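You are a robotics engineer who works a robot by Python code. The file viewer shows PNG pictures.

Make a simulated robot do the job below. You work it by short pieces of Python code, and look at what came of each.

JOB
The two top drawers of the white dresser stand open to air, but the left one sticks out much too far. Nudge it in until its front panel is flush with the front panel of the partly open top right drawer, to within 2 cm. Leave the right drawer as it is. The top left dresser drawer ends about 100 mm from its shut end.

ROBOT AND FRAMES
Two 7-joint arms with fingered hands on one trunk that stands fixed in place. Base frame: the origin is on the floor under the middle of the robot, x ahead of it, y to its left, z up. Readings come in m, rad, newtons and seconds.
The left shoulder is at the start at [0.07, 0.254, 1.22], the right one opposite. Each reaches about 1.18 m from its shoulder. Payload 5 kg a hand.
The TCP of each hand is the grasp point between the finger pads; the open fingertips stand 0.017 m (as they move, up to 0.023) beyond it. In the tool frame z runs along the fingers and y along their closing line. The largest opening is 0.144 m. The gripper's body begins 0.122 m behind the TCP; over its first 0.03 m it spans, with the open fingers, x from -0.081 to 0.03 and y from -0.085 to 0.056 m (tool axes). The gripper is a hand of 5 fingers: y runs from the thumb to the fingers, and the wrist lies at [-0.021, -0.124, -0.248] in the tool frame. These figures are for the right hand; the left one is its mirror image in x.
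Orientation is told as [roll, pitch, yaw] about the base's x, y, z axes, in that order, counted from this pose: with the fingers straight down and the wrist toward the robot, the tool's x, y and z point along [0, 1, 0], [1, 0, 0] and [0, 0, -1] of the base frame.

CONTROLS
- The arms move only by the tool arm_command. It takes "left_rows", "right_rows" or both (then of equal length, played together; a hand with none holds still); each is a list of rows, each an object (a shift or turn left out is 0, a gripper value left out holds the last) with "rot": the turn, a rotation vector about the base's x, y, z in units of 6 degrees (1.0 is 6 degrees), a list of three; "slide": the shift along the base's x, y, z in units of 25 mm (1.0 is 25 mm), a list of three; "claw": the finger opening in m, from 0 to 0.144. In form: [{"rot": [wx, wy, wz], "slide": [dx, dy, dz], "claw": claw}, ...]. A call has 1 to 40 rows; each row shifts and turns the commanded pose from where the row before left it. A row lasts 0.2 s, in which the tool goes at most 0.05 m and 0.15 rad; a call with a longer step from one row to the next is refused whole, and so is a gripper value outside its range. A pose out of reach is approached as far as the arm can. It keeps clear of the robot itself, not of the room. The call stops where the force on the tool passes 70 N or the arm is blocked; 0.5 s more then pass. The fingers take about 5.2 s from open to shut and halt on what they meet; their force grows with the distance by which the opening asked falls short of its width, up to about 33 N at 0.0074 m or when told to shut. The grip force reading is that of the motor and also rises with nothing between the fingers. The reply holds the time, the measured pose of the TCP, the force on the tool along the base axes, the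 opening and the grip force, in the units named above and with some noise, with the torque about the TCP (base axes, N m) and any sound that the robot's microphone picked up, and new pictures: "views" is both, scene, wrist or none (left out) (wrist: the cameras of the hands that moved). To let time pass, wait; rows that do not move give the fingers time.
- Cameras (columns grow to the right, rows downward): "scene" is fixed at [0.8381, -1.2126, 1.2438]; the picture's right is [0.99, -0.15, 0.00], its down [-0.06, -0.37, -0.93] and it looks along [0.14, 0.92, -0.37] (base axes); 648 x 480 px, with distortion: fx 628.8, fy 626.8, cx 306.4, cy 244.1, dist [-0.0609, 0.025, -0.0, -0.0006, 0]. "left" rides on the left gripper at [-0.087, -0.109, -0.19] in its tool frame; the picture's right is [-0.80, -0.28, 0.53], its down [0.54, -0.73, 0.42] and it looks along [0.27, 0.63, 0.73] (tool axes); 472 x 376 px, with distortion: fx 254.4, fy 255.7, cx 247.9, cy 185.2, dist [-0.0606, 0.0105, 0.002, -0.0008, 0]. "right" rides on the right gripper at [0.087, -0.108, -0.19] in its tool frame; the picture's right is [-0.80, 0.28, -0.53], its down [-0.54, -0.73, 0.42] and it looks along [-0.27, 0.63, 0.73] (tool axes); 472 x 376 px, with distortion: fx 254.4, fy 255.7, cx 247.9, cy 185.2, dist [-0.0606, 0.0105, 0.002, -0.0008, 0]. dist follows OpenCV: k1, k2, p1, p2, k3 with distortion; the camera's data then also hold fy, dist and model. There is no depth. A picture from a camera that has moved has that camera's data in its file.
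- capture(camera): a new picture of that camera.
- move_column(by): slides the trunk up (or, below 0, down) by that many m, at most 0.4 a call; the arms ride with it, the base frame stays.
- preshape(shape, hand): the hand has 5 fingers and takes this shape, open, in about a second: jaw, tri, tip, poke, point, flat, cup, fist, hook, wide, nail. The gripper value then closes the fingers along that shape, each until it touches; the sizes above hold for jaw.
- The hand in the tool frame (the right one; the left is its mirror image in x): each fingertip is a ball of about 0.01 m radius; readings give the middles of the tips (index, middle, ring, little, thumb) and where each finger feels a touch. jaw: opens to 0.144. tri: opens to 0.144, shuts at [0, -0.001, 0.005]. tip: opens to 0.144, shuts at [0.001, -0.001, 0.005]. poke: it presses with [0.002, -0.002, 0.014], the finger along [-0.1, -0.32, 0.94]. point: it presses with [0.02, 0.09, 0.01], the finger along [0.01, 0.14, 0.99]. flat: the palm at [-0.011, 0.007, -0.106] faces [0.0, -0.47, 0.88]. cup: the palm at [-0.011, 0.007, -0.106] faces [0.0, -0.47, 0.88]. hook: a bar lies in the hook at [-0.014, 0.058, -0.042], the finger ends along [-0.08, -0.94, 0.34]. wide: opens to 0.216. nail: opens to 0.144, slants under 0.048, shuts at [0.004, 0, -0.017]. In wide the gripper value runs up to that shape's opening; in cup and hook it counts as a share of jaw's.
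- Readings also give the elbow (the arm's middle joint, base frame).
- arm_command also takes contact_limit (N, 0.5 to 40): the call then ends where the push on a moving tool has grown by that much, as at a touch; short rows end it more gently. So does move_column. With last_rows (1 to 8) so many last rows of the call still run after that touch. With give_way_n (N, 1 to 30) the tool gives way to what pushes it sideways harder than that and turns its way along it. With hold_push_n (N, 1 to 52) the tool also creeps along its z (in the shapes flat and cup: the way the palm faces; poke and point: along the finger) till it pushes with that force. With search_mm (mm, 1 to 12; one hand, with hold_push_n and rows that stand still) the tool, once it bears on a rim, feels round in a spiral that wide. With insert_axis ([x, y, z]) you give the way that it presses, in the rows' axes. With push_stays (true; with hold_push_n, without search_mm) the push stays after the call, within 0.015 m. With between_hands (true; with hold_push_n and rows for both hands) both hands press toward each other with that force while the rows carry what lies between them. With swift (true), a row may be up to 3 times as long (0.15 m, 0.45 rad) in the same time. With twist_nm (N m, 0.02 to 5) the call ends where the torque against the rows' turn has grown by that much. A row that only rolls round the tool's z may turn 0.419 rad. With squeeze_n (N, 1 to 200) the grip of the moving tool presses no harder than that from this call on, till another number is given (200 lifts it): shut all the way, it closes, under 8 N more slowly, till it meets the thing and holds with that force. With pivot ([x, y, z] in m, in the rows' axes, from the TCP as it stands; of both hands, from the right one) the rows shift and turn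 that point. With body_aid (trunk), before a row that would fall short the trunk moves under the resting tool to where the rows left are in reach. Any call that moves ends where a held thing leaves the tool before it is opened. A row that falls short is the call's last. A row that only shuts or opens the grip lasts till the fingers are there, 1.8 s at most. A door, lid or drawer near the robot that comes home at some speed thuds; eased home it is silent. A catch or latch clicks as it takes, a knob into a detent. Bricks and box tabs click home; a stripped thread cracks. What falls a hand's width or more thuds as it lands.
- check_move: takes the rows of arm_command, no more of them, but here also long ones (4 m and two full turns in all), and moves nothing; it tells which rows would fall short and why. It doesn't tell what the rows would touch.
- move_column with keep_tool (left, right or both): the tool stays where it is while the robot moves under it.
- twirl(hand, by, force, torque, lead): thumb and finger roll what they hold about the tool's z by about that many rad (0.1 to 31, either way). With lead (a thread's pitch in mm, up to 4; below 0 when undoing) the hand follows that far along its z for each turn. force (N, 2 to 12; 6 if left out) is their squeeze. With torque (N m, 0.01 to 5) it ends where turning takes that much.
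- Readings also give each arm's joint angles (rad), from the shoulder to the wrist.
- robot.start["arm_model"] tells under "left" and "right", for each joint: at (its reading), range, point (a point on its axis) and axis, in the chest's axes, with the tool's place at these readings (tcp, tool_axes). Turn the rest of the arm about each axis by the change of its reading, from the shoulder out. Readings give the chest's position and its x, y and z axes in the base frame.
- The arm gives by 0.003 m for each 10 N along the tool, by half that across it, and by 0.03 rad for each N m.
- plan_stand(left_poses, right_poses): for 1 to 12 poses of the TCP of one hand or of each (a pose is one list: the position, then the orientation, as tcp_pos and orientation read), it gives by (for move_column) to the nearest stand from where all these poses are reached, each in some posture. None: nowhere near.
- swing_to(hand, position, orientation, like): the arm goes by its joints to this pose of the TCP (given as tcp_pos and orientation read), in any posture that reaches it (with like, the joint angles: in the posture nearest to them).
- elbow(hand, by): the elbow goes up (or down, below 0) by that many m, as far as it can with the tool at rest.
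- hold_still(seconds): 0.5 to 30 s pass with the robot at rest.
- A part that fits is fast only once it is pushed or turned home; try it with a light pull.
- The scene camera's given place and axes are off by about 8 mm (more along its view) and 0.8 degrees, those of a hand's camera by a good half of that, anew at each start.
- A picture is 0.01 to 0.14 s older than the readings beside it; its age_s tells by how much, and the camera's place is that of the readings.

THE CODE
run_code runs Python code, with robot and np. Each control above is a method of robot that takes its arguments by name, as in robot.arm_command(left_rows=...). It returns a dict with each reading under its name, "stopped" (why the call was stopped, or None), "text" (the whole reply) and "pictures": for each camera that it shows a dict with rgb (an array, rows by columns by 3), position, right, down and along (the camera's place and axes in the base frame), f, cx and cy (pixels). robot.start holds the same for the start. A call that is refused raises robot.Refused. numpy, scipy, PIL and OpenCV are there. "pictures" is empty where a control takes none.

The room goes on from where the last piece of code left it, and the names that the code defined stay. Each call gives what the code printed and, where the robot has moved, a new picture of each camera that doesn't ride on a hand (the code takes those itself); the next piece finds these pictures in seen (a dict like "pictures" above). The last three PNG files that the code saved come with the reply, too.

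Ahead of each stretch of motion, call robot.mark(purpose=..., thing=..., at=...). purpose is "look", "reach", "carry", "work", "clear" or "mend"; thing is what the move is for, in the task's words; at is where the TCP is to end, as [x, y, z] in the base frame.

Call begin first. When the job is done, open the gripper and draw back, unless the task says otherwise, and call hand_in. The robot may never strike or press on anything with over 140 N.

Request:
begin()

```text
The code runs in /workdir/runs/start0.
clock: 0.0
left_tcp_pos: [0.8212, 0.2159, 0.9825]
left_orientation: [0.002, -0.001, 0.0]
left_wrist_force: [0.4, 1.1, 0.2]
left_torque: [0.02, 0.02, -0.03]
left_width: 0.1435
left_gripper_force: 0.1
left_shape: jaw
left_fingertips: [[-0.0088, 0.0808, 0.0048], [0.016, 0.0827, 0.0056], [0.0394, 0.0826, -0.0006], [0.0606, 0.08, -0.0263], [0.0002, -0.0826, 0.0036]]
left_joint angles: [0.785, 0.246, -0.257, 1.784, 0.281, -1.845, 0.307]
left_elbow: [0.4156, 0.3571, 0.9221]
right_tcp_pos: [0.7051, -0.4454, 1.059]
right_orientation: [-0.001, 0.0, 0.001]
right_wrist_force: [-0.1, 0.2, 0.2]
right_torque: [0.0, 0.01, 0.03]
right_width: 0.1436
right_gripper_force: 0.0
right_shape: jaw
right_fingertips: [[0.0097, 0.0802, 0.0052], [-0.0157, 0.082, 0.0059], [-0.0393, 0.0826, -0.0009], [-0.0606, 0.0803, -0.0263], [-0.0002, -0.083, 0.0027]]
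right_joint angles: [1.019, 1.223, -0.696, 1.979, -1.991, 1.435, -2.525]
right_elbow: [0.2394, -0.684, 1.1488]
trunk travel left (down, up): [-0.317, 0.623]
chest position: [0.0075, -0.0025, 1.2195]
chest axes: [[1.0, 0.0, -0.0056], [0.0, 1.0, 0.0015], [0.0056, -0.0015, 1.0]]
at 0 s; pictures: scene
```

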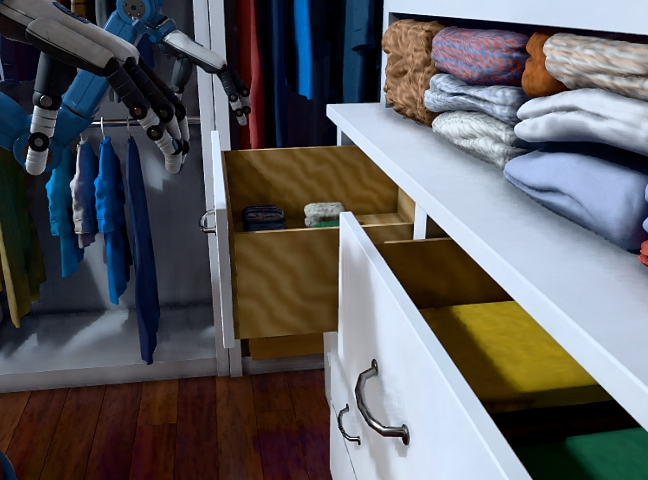

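```python
from PIL import Image
import cv2
print(robot.start.keys())
P={}
for c in ['scene','left','right']:
    r=robot.capture(camera=c)
    p=r['pictures'][c]; P[c]=p
    print(c,{k:v for k,v in p.items() if k!='rgb'})
    im=Image.fromarray(p['rgb']); im=im.resize((im.width*2,im.height*2),Image.LANCZOS); im.save(f'{c}0.png')
print(robot.start['arm_model'])
```

```text
dict_keys(['stopped', 'text', 'clock', 'left_tcp_pos', 'left_orientation', 'left_wrist_force', 'left_torque', 'left_width', 'left_gripper_force', 'left_shape', 'left_fingertips', 'left_joint angles', 'left_elbow', 'right_tcp_pos', 'right_orientation', 'right_wrist_force', 'right_torque', 'right_width', 'right_gripper_force', 'right_shape', 'right_fingertips', 'right_joint angles', 'right_elbow', 'trunk travel left (down, up)', 'chest position', 'chest axes', 'pictures', 'arm_model'])
scene {'position': array([ 0.8381, -1.2126,  1.2438]), 'right': array([ 0.9883, -0.1528,  0.    ]), 'down': array([-0.0566, -0.366 , -0.9289]), 'along': array([ 0.1419,  0.918 , -0.3703]), 'f': 628.8, 'cx': 306.4, 'cy': 244.1, 'fy': 626.8, 'dist': array([-0.0609,  0.025 , -0.    , -0.0006,  0.    ]), 'model': 'radial', 'age_s': 0.1}
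left {'position': array([0.7123, 0.1287, 1.1742]), 'right': array([-0.2831, -0.7972, -0.5332]), 'down': array([-0.7259,  0.5415, -0.4242]), 'along': array([ 0.6269,  0.267 , -0.7319]), 'f': 254.4, 'cx': 247.9, 'cy': 185.2, 'fy': 255.7, 'dist': array([-0.0606,  0.0105,  0.002 , -0.0008,  0.    ]), 'model': 'radial', 'age_s': 0.03}
right {'position': array([ 0.5968, -0.3586,  1.2478]), 'right': array([ 0.2845, -0.7964,  0.5337]), 'down': array([-0.7258, -0.5426, -0.4227]), 'along': array([ 0.6262, -0.2671, -0.7325]), 'f': 254.4, 'cx': 247.9, 'cy': 185.2, 'fy': 255.7, 'dist': array([-0.0606,  0.0105,  0.002 , -0.0008,  0.    ]), 'model': 'radial', 'age_s': 0.02}
{'left': {'at': [0.78505, 0.24522, -0.25587, 1.7839, 0.28117, -1.84481, 0.30788], 'range': [[-1.15192, 2.96706], [-0.40143, 2.56563], [-2.56563, 2.56563], [0.03491, 2.51327], [-2.86234, 2.86234], [-2.00713, 2.00713], [-3.00197, 3.00197]], 'point': [[0.0632, 0.1736, 0.0005], [0.0632, 0.2556, 0.0004], [0.16, 0.2895, -0.0955], [0.4114, 0.3602, -0.2965], [0.5181, 0.3265, -0.208], [0.6832, 0.2413, 0.0195], [0.7168, 0.2412, -0.0241]], 'axis': [[0.0, -1.0, 0.0015], [0.7034, 0.0011, 0.7108], [-0.6895, -0.2418, 0.6828], [-0.0111, -0.939, -0.3437], [-0.562, 0.2902, -0.7746], [-0.2402, -0.9533, -0.1829], [-0.6099, 0.0016, 0.7925]], 'slides': [False, False, False, False, False, False, False], 'tcp': [0.81, 0.2195, -0.2274], 'tool_axes': [[0.0, 1.0, -0.002], [0.9999, 0.0, 0.0101], [0.0101, -0.002, -0.9999]]}, 'right': {'at': [1.01892, 1.22417, -0.69586, 1.9799, -1.99142, 1.43449, -2.52462], 'range': [[-1.15192, 2.96706], [-0.40143, 2.56563], [-2.56563, 2.56563], [0.03491, 2.51327], [-2.86234, 2.86234], [-2.00713, 2.00713], [-3.00197, 3.00197]], 'point': [[0.0632, -0.1698, 0.0011], [0.0632, -0.2518, 0.0012], [0.104, -0.3839, -0.0234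], [0.2312, -0.6845, -0.0687], [0.3533, -0.6323, -0.0166], [0.5657, -0.4635, 0.0961], [0.5992, -0.4636, 0.0525]], 'axis': [[0.0, -1.0, 0.0015], [-0.5196, -0.0013, -0.8544], [0.2903, -0.9408, -0.1751], [-0.2836, -0.2593, 0.9232], [0.723, 0.5746, 0.3835], [-0.4592, 0.8145, -0.3546], [0.6096, -0.0015, -0.7927]], 'slides': [False, False, False, False, False, False, False], 'tcp': [0.6924, -0.4427, -0.151], 'tool_axes': [[-0.0007, 1.0, -0.0024], [1.0, 0.0007, 0.0098], [0.0098, -0.0024, -0.9999]]}}
at 0 s; pictures: scene0.png, left0.png, right0.png
```

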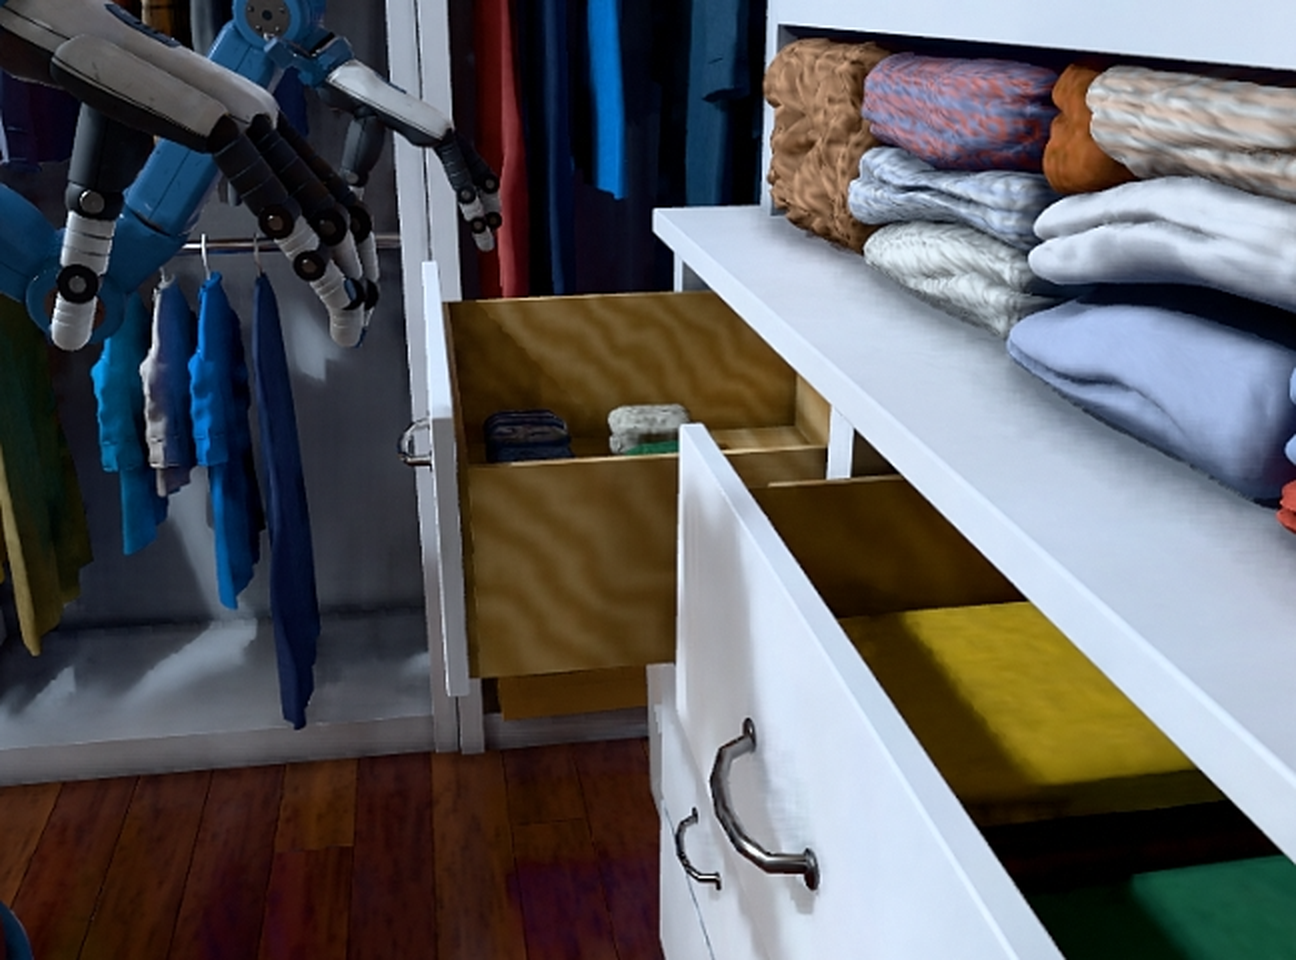

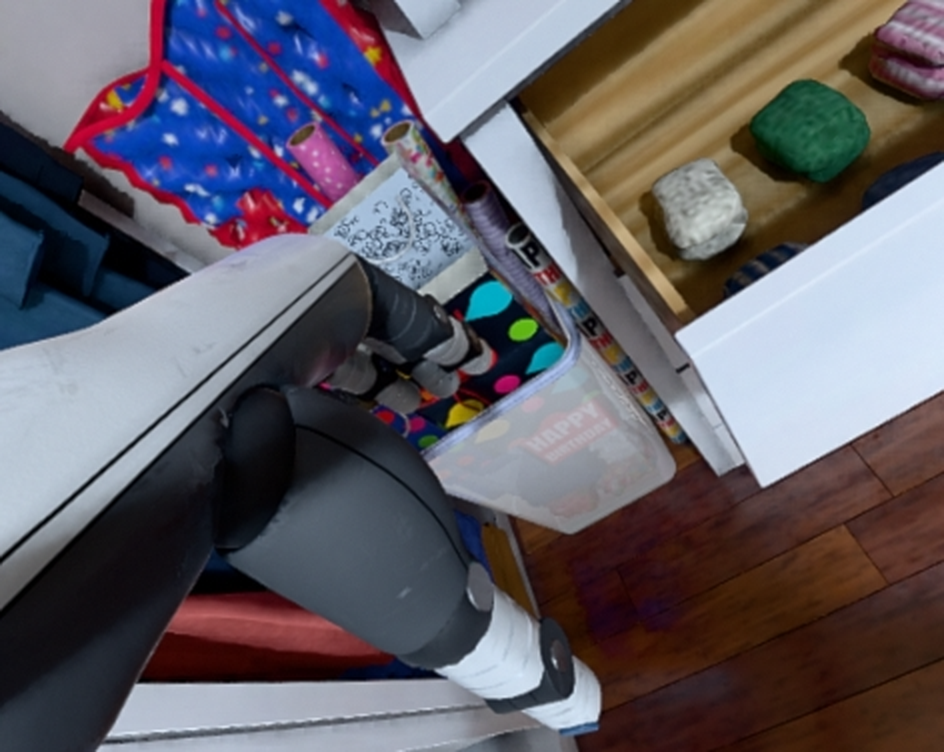

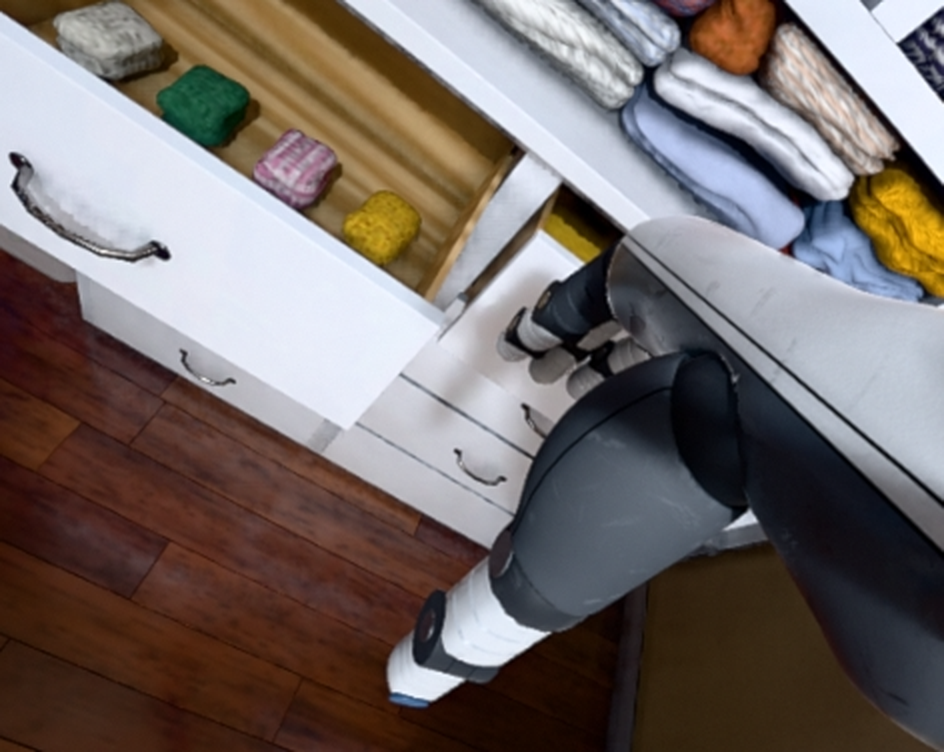

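```python
def K(p): return np.array([[p['f'],0,p['cx']],[0,p['fy'],p['cy']],[0,0,1]])
def ray(p,u,v):
    x,y=cv2.undistortPoints(np.array([[[u,v]]],float),K(p),np.array(p['dist']))[0,0]
    d=x*p['right']+y*p['down']+p['along']; return np.array(p['position']),d/np.linalg.norm(d)
def proj(p,X):
    X=np.atleast_2d(X)-p['position']; C=np.c_[X@p['right'],X@p['down'],X@p['along']]
    return cv2.projectPoints(C,np.zeros(3),np.zeros(3),K(p),np.array(p['dist']))[0][:,0]
def tri(*rs):
    A=np.zeros((3,3));b=np.zeros(3)
    for o,d in rs:
        M=np.eye(3)-np.outer(d,d);A+=M;b+=M@o
    X=np.linalg.solve(A,b)
    return X.round(4),[round(float(np.linalg.norm(np.cross(X-o,d))),4) for o,d in rs]
def onplane(r,ax,val):
    o,d=r; return (o+d*(val-o[ax])/d[ax]).round(4)
from PIL import ImageDraw
def crop(p,x0,y0,x1,y1,s,name,pts=None,gain=None):
    a=p['rgb'][y0:y1,x0:x1]
    if gain: a=np.clip((a.astype(float)-gain[0])*255/(gain[1]-gain[0]),0,255).astype(np.uint8)
    im=Image.fromarray(a).resize(((x1-x0)*s,(y1-y0)*s),Image.BICUBIC); d=ImageDraw.Draw(im)
    for x in range((x0+9)//10*10,x1,10):
        d.line([((x-x0+.5)*s,0),((x-x0+.5)*s,8)],fill='red'); d.text(((x-x0+.5)*s+2,8),str(x),fill='red')
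    for y in range((y0+9)//10*10,y1,10):
        d.line([(0,(y-y0+.5)*s),(8,(y-y0+.5)*s)],fill='red'); d.text((10,(y-y0+.5)*s-4),str(y),fill='red')
    if pts is not None:
        for u,v in pts:
            X,Y=(u-x0+.5)*s,(v-y0+.5)*s; d.ellipse([X-2,Y-2,X+2,Y+2],fill='red')
    im.save(name)
crop(P['scene'],190,90,390,250,6,'a.png')
crop(P['right'],160,60,320,230,6,'b.png')
crop(P['left'],300,130,420,260,8,'c.png')
```

```text
at 0 s; pictures: a.png, b.png, c.png
```

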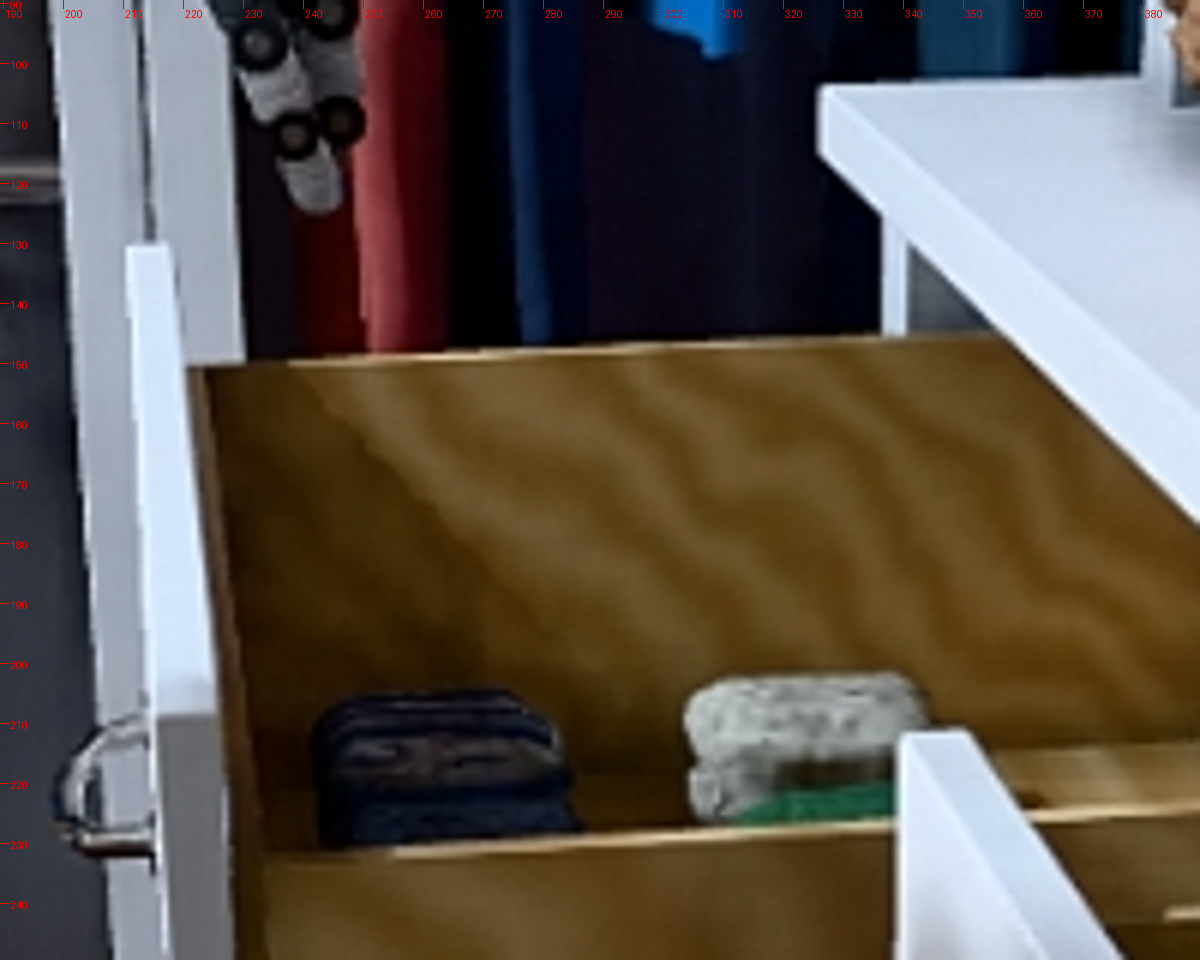

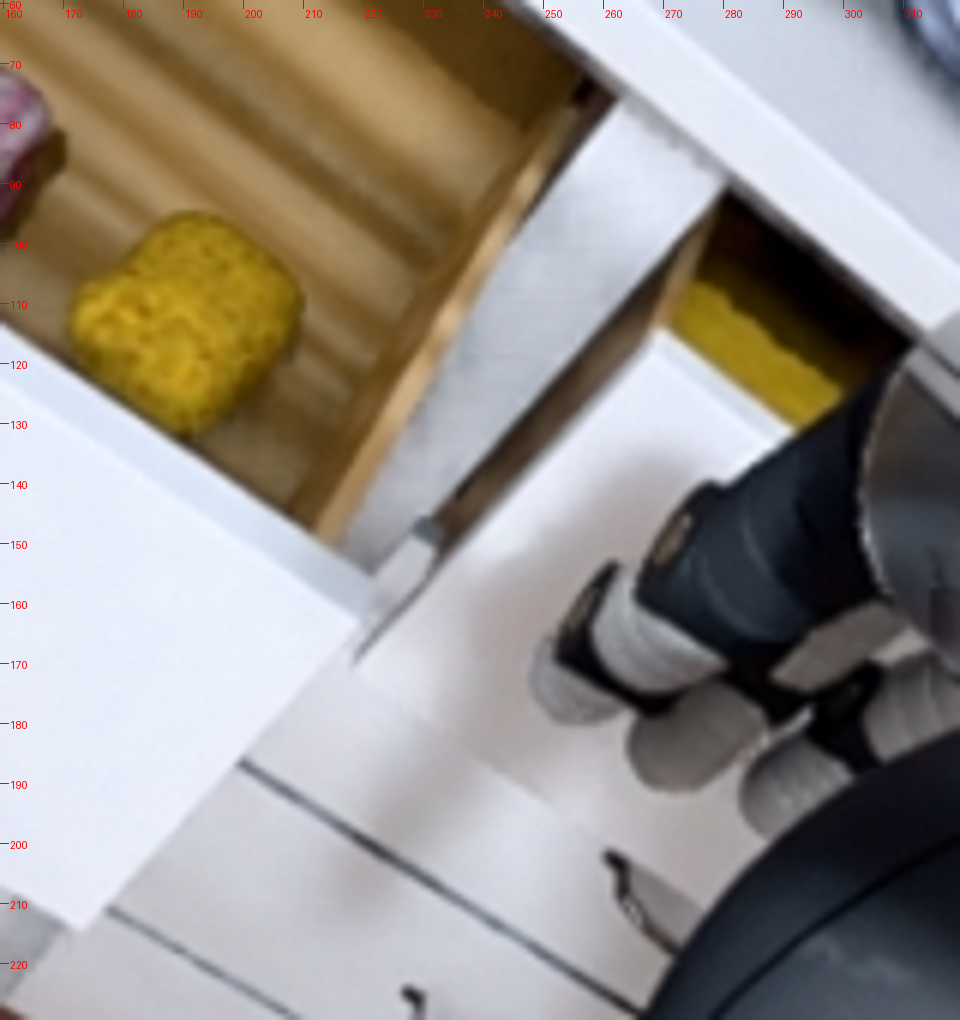

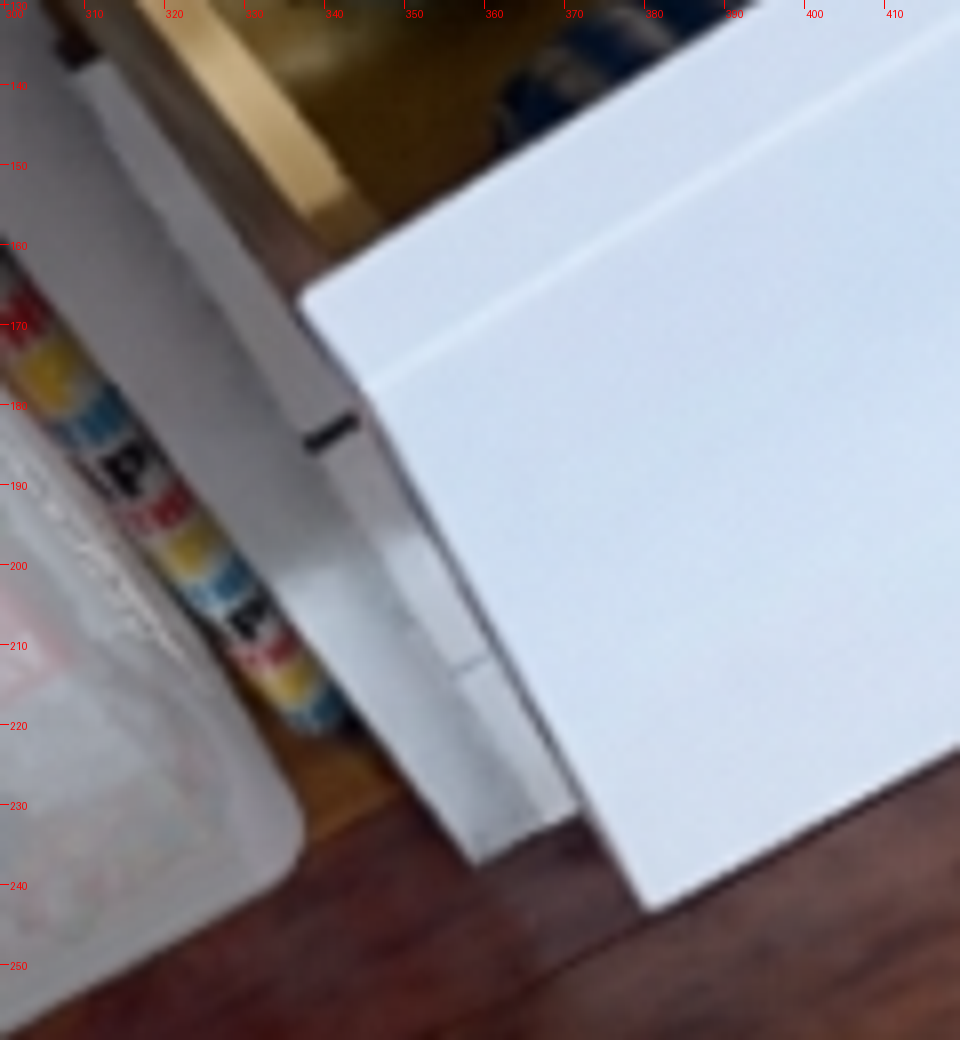

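```python
S,L,R=P['scene'],P['left'],P['right']
print('L far top outer',tri(ray(S,210.7,130.3),ray(L,344.7,178.5)))
print('L far top inner',tri(ray(S,217.5,130),ray(L,336.5,166.5)))
print('L near top outer',tri(ray(S,215,208.5),ray(R,219.5,163)))
print('L near top inner',tri(ray(S,225.7,208),ray(R,222.5,156)))
print('L near bot outer',tri(ray(S,223.5,347.5),ray(R,173,214.7)))
print('R far top outer',tri(ray(S,339.3,211.7),ray(R,267.3,117.7)))
print('R far top inner',tri(ray(S,350.7,211),ray(R,269.5,113.7)))
print('top far corner',tri(ray(S,326,103.7),ray(L,209,51)), tri(ray(S,326,115),ray(L,222.5,71)))
for z in (0.88,0.9,0.92):
  print(z,[onplane(ray(S,*uv),2,z) for uv in [(210.7,130.3),(215,208.5),(339.3,211.7),(350.7,211),(532,479)]])
crop(S,310,320,430,480,6,'a.png')
crop(R,0,50,140,210,6,'b.png')
crop(L,180,0,300,120,8,'c.png')
```

```text
L far top outer (array([0.8347, 0.1175, 0.9753]), [0.006, 0.006])
L far top inner (array([0.8493, 0.1172, 0.9754]), [0.0058, 0.0058])
L near top outer (array([ 0.8372, -0.4055,  0.9754]), [0.0026, 0.0026])
L near top inner (array([ 0.8517, -0.4047,  0.9752]), [0.0024, 0.0024])
L near bot outer (array([ 0.8373, -0.4069,  0.7612]), [0.003, 0.003])
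R far top outer (array([ 0.9986, -0.4456,  0.9749]), [0.0033, 0.0033])
R far top inner (array([ 1.0136, -0.4466,  0.9752]), [0.0035, 0.0035])
top far corner (array([1.0952, 0.1651, 1.021 ]), [0.0009, 0.0009]) (array([1.094 , 0.1684, 0.9907]), [0.0042, 0.0042])
0.88 [array([0.8405, 0.6108, 0.88  ]), array([ 0.8396, -0.1113,  0.88  ]), array([ 1.06  , -0.1639,  0.88  ]), array([ 1.0811, -0.1632,  0.88  ]), array([ 1.0797, -0.8492,  0.88  ])]
0.9 [array([0.8404, 0.5105, 0.9   ]), array([ 0.8395, -0.1719,  0.9   ]), array([ 1.0478, -0.2216,  0.9   ]), array([ 1.0677, -0.2209,  0.9   ]), array([ 1.0664, -0.8692,  0.9   ])]
0.92 [array([0.8403, 0.4103, 0.92  ]), array([ 0.8394, -0.2324,  0.92  ]), array([ 1.0356, -0.2792,  0.92  ]), array([ 1.0544, -0.2786,  0.92  ]), array([ 1.0531, -0.8892,  0.92  ])]
at 0 s; pictures: a.png, b.png, c.png
```

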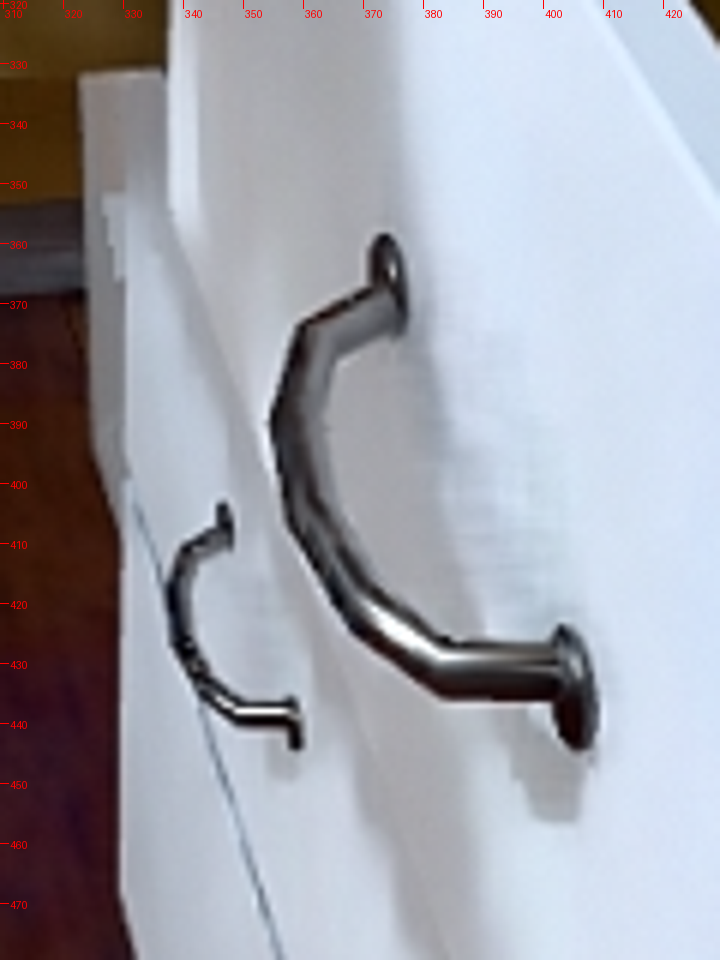

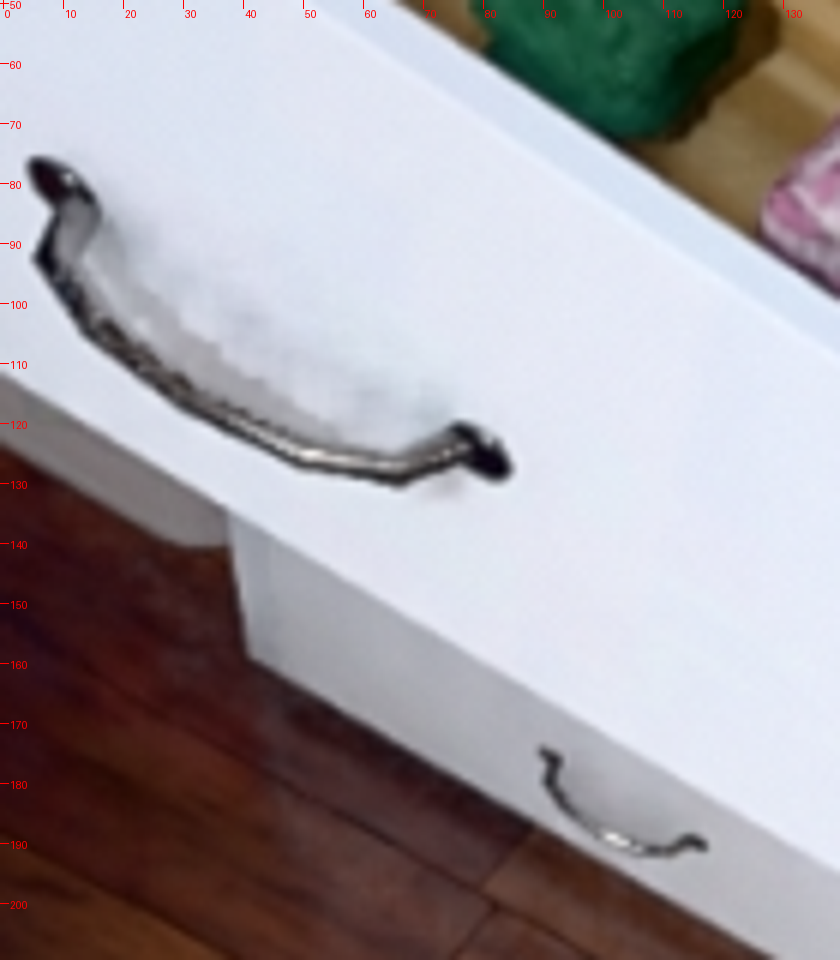

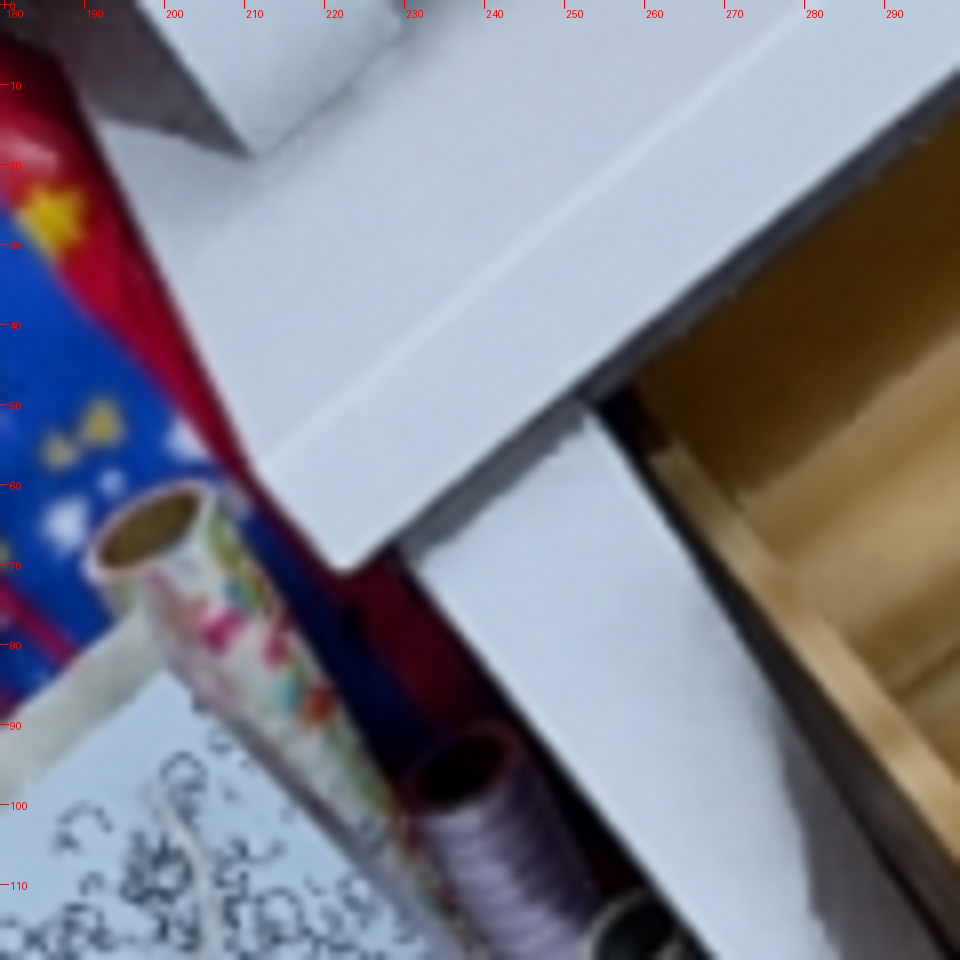

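```python
from scipy.spatial.transform import Rotation as Rot
print('handle ends',onplane(ray(R,9,80),0,0.836),onplane(ray(R,79,124),0,0.836),'bow',onplane(ray(S,198,222),1,-0.144))
R0=np.array([[0,1,0],[1,0,0],[0,0,-1.]]).T
def Rtool(o): return Rot.from_euler('xyz',o).as_matrix()@R0
def rows_from(ps,rvs=None):
    ps=np.array(ps); out=[]
    for i in range(1,len(ps)):
        r={'slide':((ps[i]-ps[i-1])/0.025).tolist()}
        if rvs is not None: r['rot']=((Rot.from_rotvec(rvs[i])*Rot.from_rotvec(rvs[i-1]).inv()).as_rotvec()/np.radians(6)).tolist()
        out.append(r)
    return out
ease=lambda t:3*t**2-2*t**3
tipT=np.array([0.02,0.09,0.01]); pitch=np.radians(-60)
off=Rtool([0,pitch,0])@tipT
p0=np.array(robot.start['right_tcp_pos']); pre=np.array([0.808,-0.15,0.937])-off
t=np.linspace(0,1,15); s=ease(t)
ps=p0+(pre-p0)*s[:,None]; ps[:,0]=p0[0]+(pre[0]-p0[0])*s**4
rvs=np.outer(s,[0,pitch,0])
for p,rv in zip(ps,rvs): print(p.round(3),(p+Rot.from_rotvec(rv).as_matrix()@R0@tipT).round(3))
reach=rows_from(ps,rvs)
print(robot.check_move(right_rows=reach+[{'slide':[1,0,0]}]*8)['text'])
```

```text
handle ends [ 0.836  -0.0826  0.8581] [ 0.836  -0.1977  0.8596] bow [ 0.8083 -0.144   0.8671]
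[ 0.705 -0.445  1.059] [ 0.795 -0.425  1.049]
[ 0.705 -0.441  1.056] [ 0.795 -0.421  1.048]
[ 0.705 -0.43   1.048] [ 0.796 -0.41   1.043]
[ 0.705 -0.413  1.036] [ 0.796 -0.393  1.037]
[ 0.705 -0.391  1.02 ] [ 0.795 -0.371  1.029]
[ 0.705 -0.365  1.002] [ 0.794 -0.345  1.02 ]
[ 0.706 -0.337  0.982] [ 0.793 -0.317  1.009]
[ 0.708 -0.308  0.962] [ 0.791 -0.288  0.998]
[ 0.712 -0.278  0.941] [ 0.79  -0.258  0.986]
[ 0.718 -0.25   0.921] [ 0.791 -0.23   0.974]
[ 0.725 -0.225  0.903] [ 0.793 -0.205  0.963]
[ 0.735 -0.203  0.887] [ 0.797 -0.183  0.953]
[ 0.744 -0.185  0.875] [ 0.802 -0.165  0.945]
[ 0.752 -0.174  0.867] [ 0.806 -0.154  0.939]
[ 0.754 -0.17   0.864] [ 0.808 -0.15   0.937]
right hand would fall short: row 7, 8, 9, 10, 11, 12, 13, 14 (row 7: joint 5 at its end (1 is at the shoulder); short by 0.007 m and 0.017 rad; another posture of the arm reaches the last pose; with body_aid the robot looks for a place from which the rows are in reach)
right fingertips at the last pose, as now bent (base frame): [[0.997, -0.16, 0.933], [0.998, -0.185, 0.933], [0.994, -0.208, 0.937], [0.97, -0.23, 0.948], [0.913, -0.17, 0.792]]
at 0 s; pictures: scene
```

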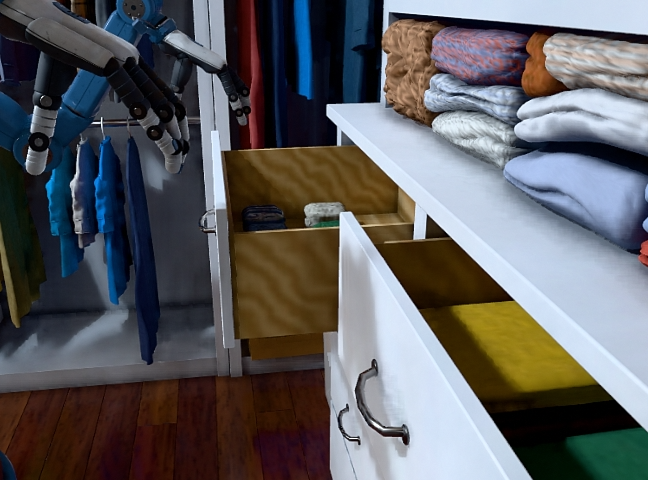

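```python
def plan(o,tip,n=14):
    Rg=Rot.from_euler('xyz',np.radians(o)); off=Rg.as_matrix()@R0@tipT
    pre=np.array(tip)-off
    s=ease(np.linspace(0,1,n+1))
    ps=p0+(pre-p0)*s[:,None]; ps[:,0]=p0[0]+(pre[0]-p0[0])*s**4
    rvs=np.outer(s,Rg.as_rotvec())
    return ps,rvs
for y in (-0.15,-0.26):
  for o in [(0,-25,0),(0,-35,0),(0,-45,0),(0,-35,20),(0,-45,20),(0,-55,20),(0,-45,35),(20,-45,0),(-20,-45,0),(0,-45,-15),(-20,-45,30),(30,-45,-10)]:
    ps,rvs=plan(o,[0.808,y,0.937])
    tx=robot.check_move(right_rows=rows_from(ps,rvs)+[{'slide':[1,0,0]}]*8)['text']
    print(y,o,tx.split('\n')[0][:150])
```

```text
-0.15 (0, -25, 0) every row is in reach
-0.15 (0, -35, 0) right hand would fall short: row 10, 11, 12, 13 (row 10: joint 5 at its end (1 is at the shoulder); short by 0.03 m and 0.07 rad; another posture of t
-0.15 (0, -45, 0) right hand would fall short: row 8, 9, 10, 11, 12, 13, 15 (row 8: joint 5 at its end (1 is at the shoulder); short by 0.005 m and 0.017 rad; another p
-0.15 (0, -35, 20) every row is in reach
-0.15 (0, -45, 20) every row is in reach
-0.15 (0, -55, 20) every row is in reach
-0.15 (0, -45, 35) every row is in reach
-0.15 (20, -45, 0) every row is in reach
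-0.15 (-20, -45, 0) right hand would fall short: row 10 (row 10: joint 3, 5 at its end (1 is at the shoulder); short by 0.031 m and 0.087 rad; another posture of the arm 
-0.15 (0, -45, -15) right hand would fall short: row 9, 11 (row 9: joint 3, 5 at its end (1 is at the shoulder); short by 0.023 m and 0.07 rad; another posture of the arm
-0.15 (-20, -45, 30) right hand would fall short: row 10, 11, 12, 14 (row 10: joint 5, 7 at its end (1 is at the shoulder); short by 0.011 m and 0.035 rad; another posture
-0.15 (30, -45, -10) every row is in reach
-0.26 (0, -25, 0) right hand would fall short: row 13 (row 13: joint 5 at its end (1 is at the shoulder); short by 0.008 m and 0.017 rad; another posture of the arm rea
-0.26 (0, -35, 0) right hand would fall short: row 10, 11, 12, 13 (row 10: joint 5 at its end (1 is at the shoulder); short by 0.01 m and 0.017 rad; another posture of 
-0.26 (0, -45, 0) right hand would fall short: row 9, 10, 11, 12, 13, 16 (row 9: joint 5 at its end (1 is at the shoulder); short by 0.014 m and 0.035 rad; another post
-0.26 (0, -35, 20) every row is in reach
-0.26 (0, -45, 20) every row is in reach
-0.26 (0, -55, 20) every row is in reach
-0.26 (0, -45, 35) every row is in reach
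-0.26 (20, -45, 0) every row is in reach
-0.26 (-20, -45, 0) right hand would fall short: row 8, 9, 10, 11, 12, 13 (row 8: joint 5 at its end (1 is at the shoulder); short by 0.012 m and 0.052 rad; another postu
-0.26 (0, -45, -15) right hand would fall short: row 8, 9, 10, 11, 12, 13 (row 8: joint 5 at its end (1 is at the shoulder); short by 0.009 m and 0.035 rad; another postu
-0.26 (-20, -45, 30) every row is in reach
-0.26 (30, -45, -10) every row is in reach
at 0 s; pictures: scene
```

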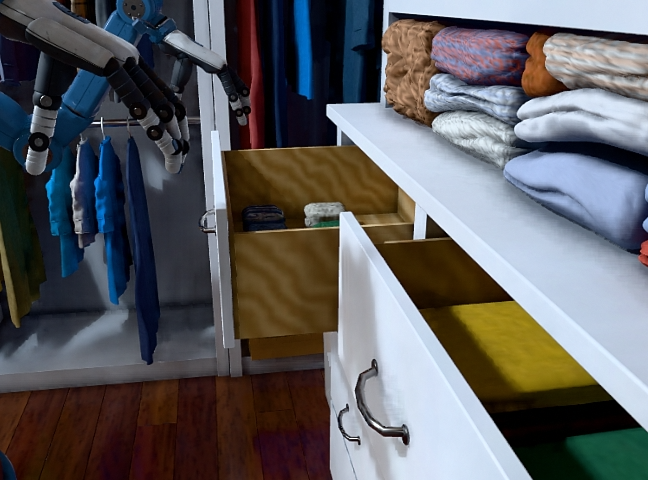

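```python
o=(0,-50,22)
ps,rvs=plan(o,[0.808,-0.15,0.94])
reach=rows_from(ps,rvs)
ck=robot.check_move(right_rows=reach+[{'slide':[1,0,0]}]*8+[{'slide':[-1,0,0.1]}]*6); print(ck['text'])
if ck['text'].startswith('every row'):
    robot.mark(purpose='reach',thing='front panel of the top left dresser drawer',at=ps[-1].tolist())
    r=robot.preshape(shape='point',hand='right'); print(r['text'])
    F=np.array(r['right_fingertips'])
    for p,rv in list(zip(ps,rvs))[::2]:
        print((p+F@(Rot.from_rotvec(rv).as_matrix()@R0).T).round(3).tolist())
    p=robot.capture(camera='right')['pictures']['right']; Image.fromarray(p['rgb']).resize((944,752),Image.LANCZOS).save('r.png')
```

```text
every row is in reach
right fingertips at the last pose, as now bent (base frame): [[0.851, -0.164, 0.953], [0.862, -0.186, 0.953], [0.867, -0.209, 0.957], [0.855, -0.238, 0.972], [0.755, -0.212, 0.828]]
clock: 1.6
left_tcp_pos: [0.8213, 0.216, 0.9826]
left_orientation: [0.002, -0.001, 0.0]
left_wrist_force: [0.2, -0.4, 0.2]
left_torque: [-0.02, -0.01, 0.01]
left_width: 0.1435
left_gripper_force: 0.0
left_shape: jaw
left_fingertips: [[-0.0088, 0.0808, 0.0048], [0.016, 0.0827, 0.0056], [0.0394, 0.0826, -0.0006], [0.0606, 0.08, -0.0263], [0.0002, -0.0826, 0.0036]]
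left_joint angles: [0.785, 0.246, -0.257, 1.782, 0.281, -1.845, 0.307]
left_elbow: [0.4173, 0.359, 0.9221]
right_tcp_pos: [0.7038, -0.4451, 1.0592]
right_orientation: [-0.001, 0.0, 0.001]
right_wrist_force: [-0.4, 0.5, -0.1]
right_torque: [-0.01, 0.01, 0.02]
right_width: 0.0
right_gripper_force: 0.1
right_shape: point
right_fingertips: [[0.02, 0.091, -0.0003], [-0.0136, -0.0113, -0.0755], [-0.0361, -0.0147, -0.0859], [-0.0526, -0.015, -0.0887], [0.0254, 0.0454, -0.0378]]
right_joint angles: [1.019, 1.223, -0.696, 1.981, -1.991, 1.436, -2.524]
right_elbow: [0.2394, -0.684, 1.1488]
trunk travel left (down, up): [-0.317, 0.623]
chest position: [0.0073, -0.0025, 1.2195]
chest axes: [[1.0, 0.0, -0.0054], [0.0, 1.0, 0.0015], [0.0054, -0.0015, 1.0]]
[[0.796, -0.425, 1.059], [0.694, -0.459, 1.134], [0.69, -0.482, 1.145], [0.69, -0.498, 1.148], [0.75, -0.42, 1.097]]
[[0.796, -0.41, 1.054], [0.69, -0.446, 1.124], [0.687, -0.469, 1.134], [0.687, -0.485, 1.136], [0.748, -0.406, 1.089]]
[[0.793, -0.369, 1.039], [0.682, -0.413, 1.095], [0.679, -0.436, 1.104], [0.679, -0.452, 1.106], [0.742, -0.368, 1.069]]
[[0.788, -0.315, 1.019], [0.673, -0.368, 1.054], [0.67, -0.391, 1.062], [0.671, -0.408, 1.064], [0.733, -0.319, 1.039]]
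[[0.784, -0.257, 0.996], [0.669, -0.319, 1.008], [0.666, -0.343, 1.014], [0.668, -0.36, 1.016], [0.726, -0.265, 1.005]]
[[0.786, -0.204, 0.973], [0.676, -0.275, 0.964], [0.674, -0.299, 0.969], [0.677, -0.316, 0.97], [0.728, -0.217, 0.972]]
[[0.795, -0.167, 0.955], [0.691, -0.243, 0.93], [0.689, -0.267, 0.935], [0.693, -0.283, 0.936], [0.739, -0.183, 0.947]]
[[0.801, -0.153, 0.947], [0.699, -0.23, 0.917], [0.699, -0.255, 0.921], [0.703, -0.271, 0.923], [0.745, -0.169, 0.937]]
at 2 s; pictures: scene, r.png
```

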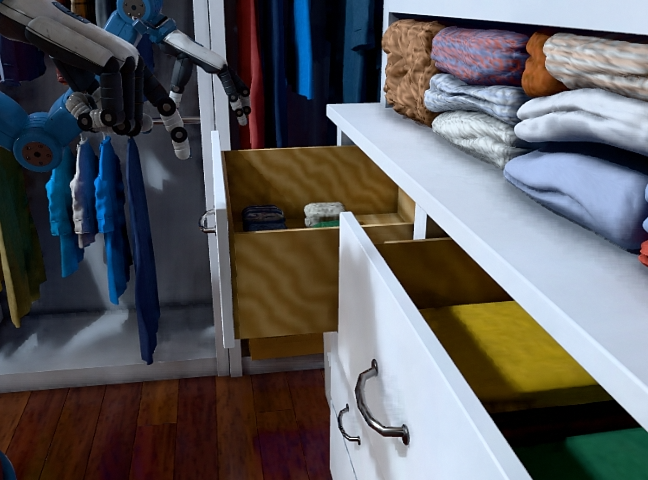

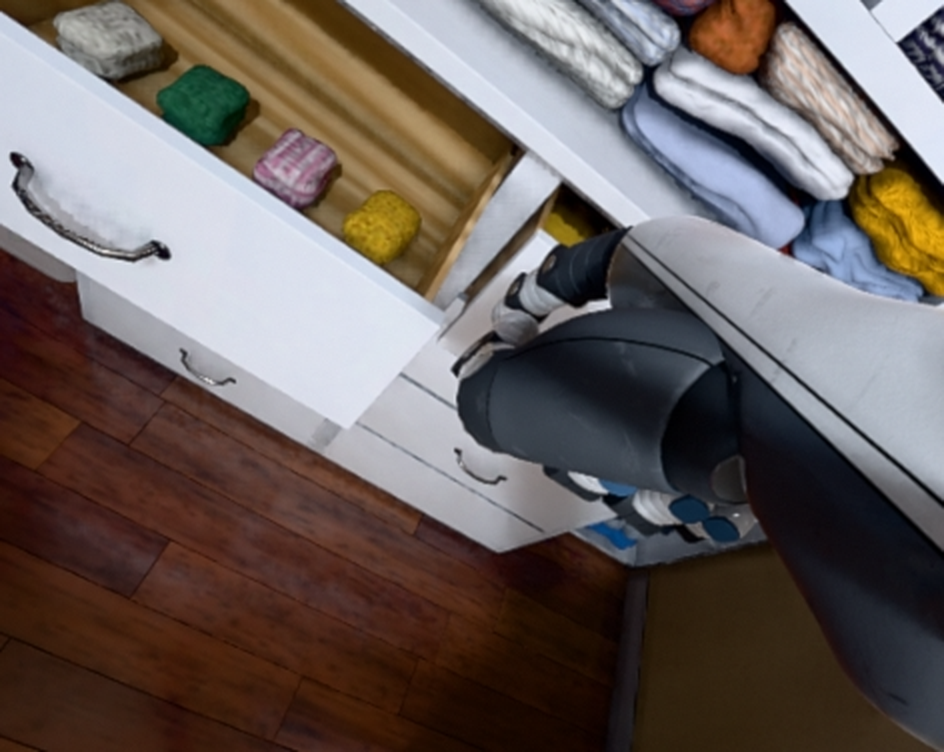

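```python
def tipc(r): return np.array(r['right_tcp_pos'])+Rtool(r['right_orientation'])@np.array(r['right_fingertips'][0])
def brief(r):
    print('stopped',r['stopped']); print('\n'.join(l for l in r['text'].split('\n') if not l.startswith('left_'))); print('tip centre',tipc(r).round(4))
ps,rvs=plan(o,[0.808,-0.15,0.93])
reach=rows_from(ps,rvs)
ck=robot.check_move(right_rows=reach+[{'slide':[1,0,0]}]*8); print(ck['text'])
if ck['text'].startswith('every row'):
    robot.mark(purpose='reach',thing='front panel of the top left dresser drawer',at=ps[-1].tolist())
    r=robot.arm_command(right_rows=reach,views='both'); brief(r)
    P1=r['pictures']; Image.fromarray(P1['right']['rgb']).resize((944,752),Image.LANCZOS).save('r.png')
    crop(P1['scene'],120,90,390,290,4,'a.png')
```

```text
every row is in reach
right fingertips at the last pose, as now bent (base frame): [[0.999, -0.153, 0.939], [0.897, -0.23, 0.908], [0.897, -0.254, 0.913], [0.9, -0.271, 0.914], [0.944, -0.17, 0.928]]
stopped None
clock: 5.9
right_tcp_pos: [0.7518, -0.1941, 0.8681]
right_orientation: [0.001, -0.867, 0.383]
right_wrist_force: [-0.5, 1.0, 0.6]
right_torque: [-0.02, 0.01, -0.02]
right_width: 0.1364
right_gripper_force: 0.1
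right_shape: point
right_fingertips: [[0.0192, 0.0885, 0.0004], [-0.0147, -0.0087, -0.0825], [-0.0352, -0.014, -0.0889], [-0.053, -0.0138, -0.0937], [0.025, 0.0446, -0.0392]]
right_joint angles: [0.066, 0.576, -0.278, 2.066, -2.859, 0.401, -2.834]
right_elbow: [0.1306, -0.497, 0.8271]
right joints allow a turn about the tool's z of: [0.349, -1.396]
trunk travel left (down, up): [-0.317, 0.623]
chest position: [0.0058, -0.0002, 1.2209]
chest axes: [[1.0, 0.0001, -0.0051], [-0.0001, 1.0, 0.0005], [0.0051, -0.0005, 1.0]]
tip centre [ 0.798  -0.1548  0.9353]
at 6 s; pictures: scene, r.png, a.png
```

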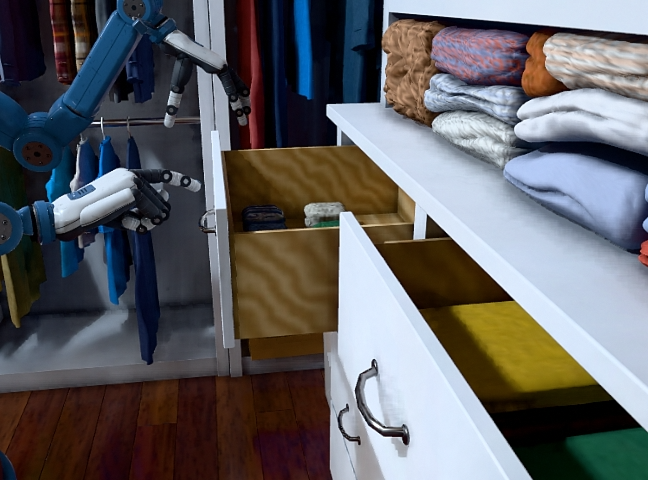

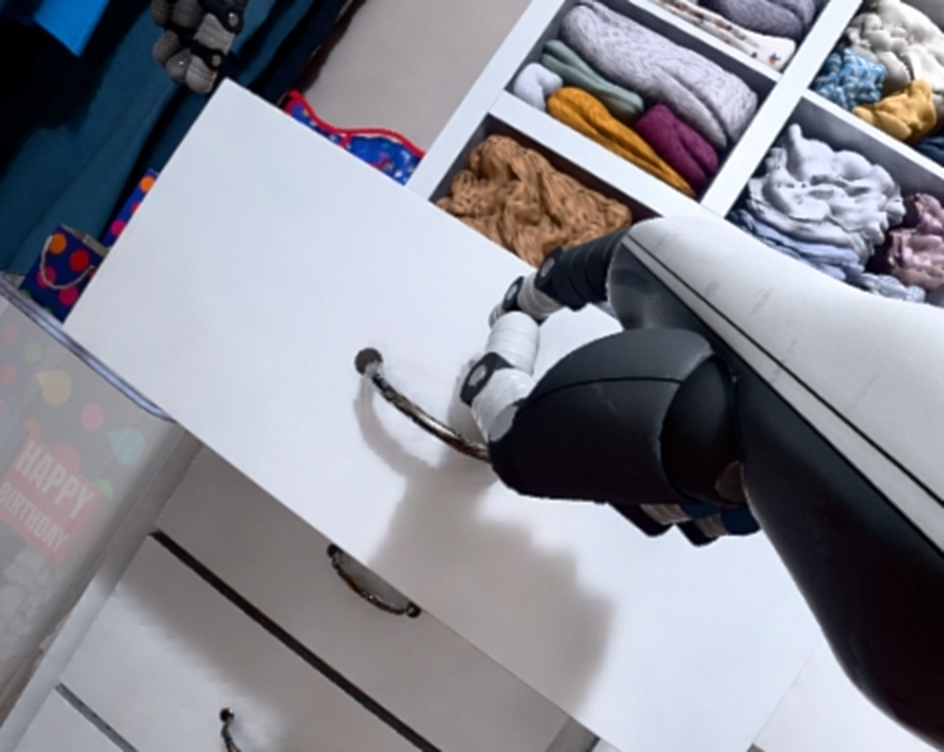

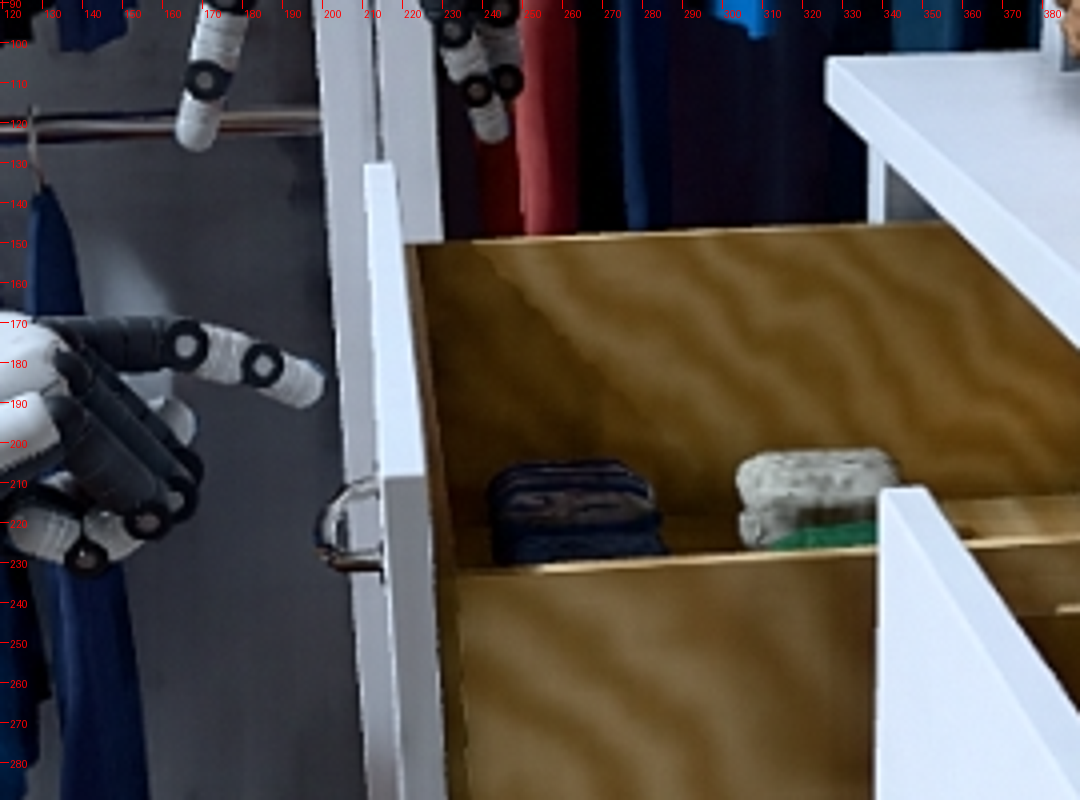

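```python
push=[{'slide':[0.2,0,0]}]*33+[{'slide':[0.12,0,0]},{'slide':[0.06,0,0]}]
ck=robot.check_move(right_rows=push); print(ck['text'])
if ck['text'].startswith('every row'):
    robot.mark(purpose='work',thing='top left dresser drawer',at=(np.array(r['right_tcp_pos'])+[0.1695,0,0]).tolist())
    r=robot.arm_command(right_rows=push,contact_limit=28,views='both'); brief(r)
    P2=r['pictures']; Image.fromarray(P2['right']['rgb']).resize((944,752),Image.LANCZOS).save('r.png')
    crop(P2['scene'],220,90,420,250,6,'a.png')
```

```text
every row is in reach
right fingertips at the last pose, as now bent (base frame): [[0.968, -0.154, 0.937], [0.863, -0.232, 0.914], [0.864, -0.254, 0.915], [0.867, -0.272, 0.918], [0.911, -0.17, 0.927]]
stopped None
clock: 13.4
right_tcp_pos: [0.9237, -0.194, 0.8683]
right_orientation: [-0.006, -0.873, 0.39]
right_wrist_force: [-0.7, 0.2, -0.9]
right_torque: [0.01, -0.03, 0.02]
right_width: 0.1364
right_gripper_force: 0.0
right_shape: point
right_fingertips: [[0.019, 0.0882, -0.0002], [-0.0147, -0.0087, -0.0825], [-0.0352, -0.014, -0.0889], [-0.053, -0.0138, -0.0937], [0.025, 0.0446, -0.0392]]
right_touch: [[0.0137, 0.0975, 0.0084], -, -, -, -]
right_joint angles: [0.471, 0.555, -0.501, 1.627, -2.737, 0.272, -2.859]
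right_elbow: [0.2844, -0.4872, 0.8725]
right joints allow a turn about the tool's z of: [0.349, -1.745]
trunk travel left (down, up): [-0.317, 0.623]
chest position: [0.0078, -0.0005, 1.2201]
chest axes: [[1.0, 0.0, -0.0059], [0.0, 1.0, 0.0005], [0.0059, -0.0005, 1.0]]
tip centre [ 0.9688 -0.1549  0.9359]
at 13 s; pictures: scene, r.png, a.png
```

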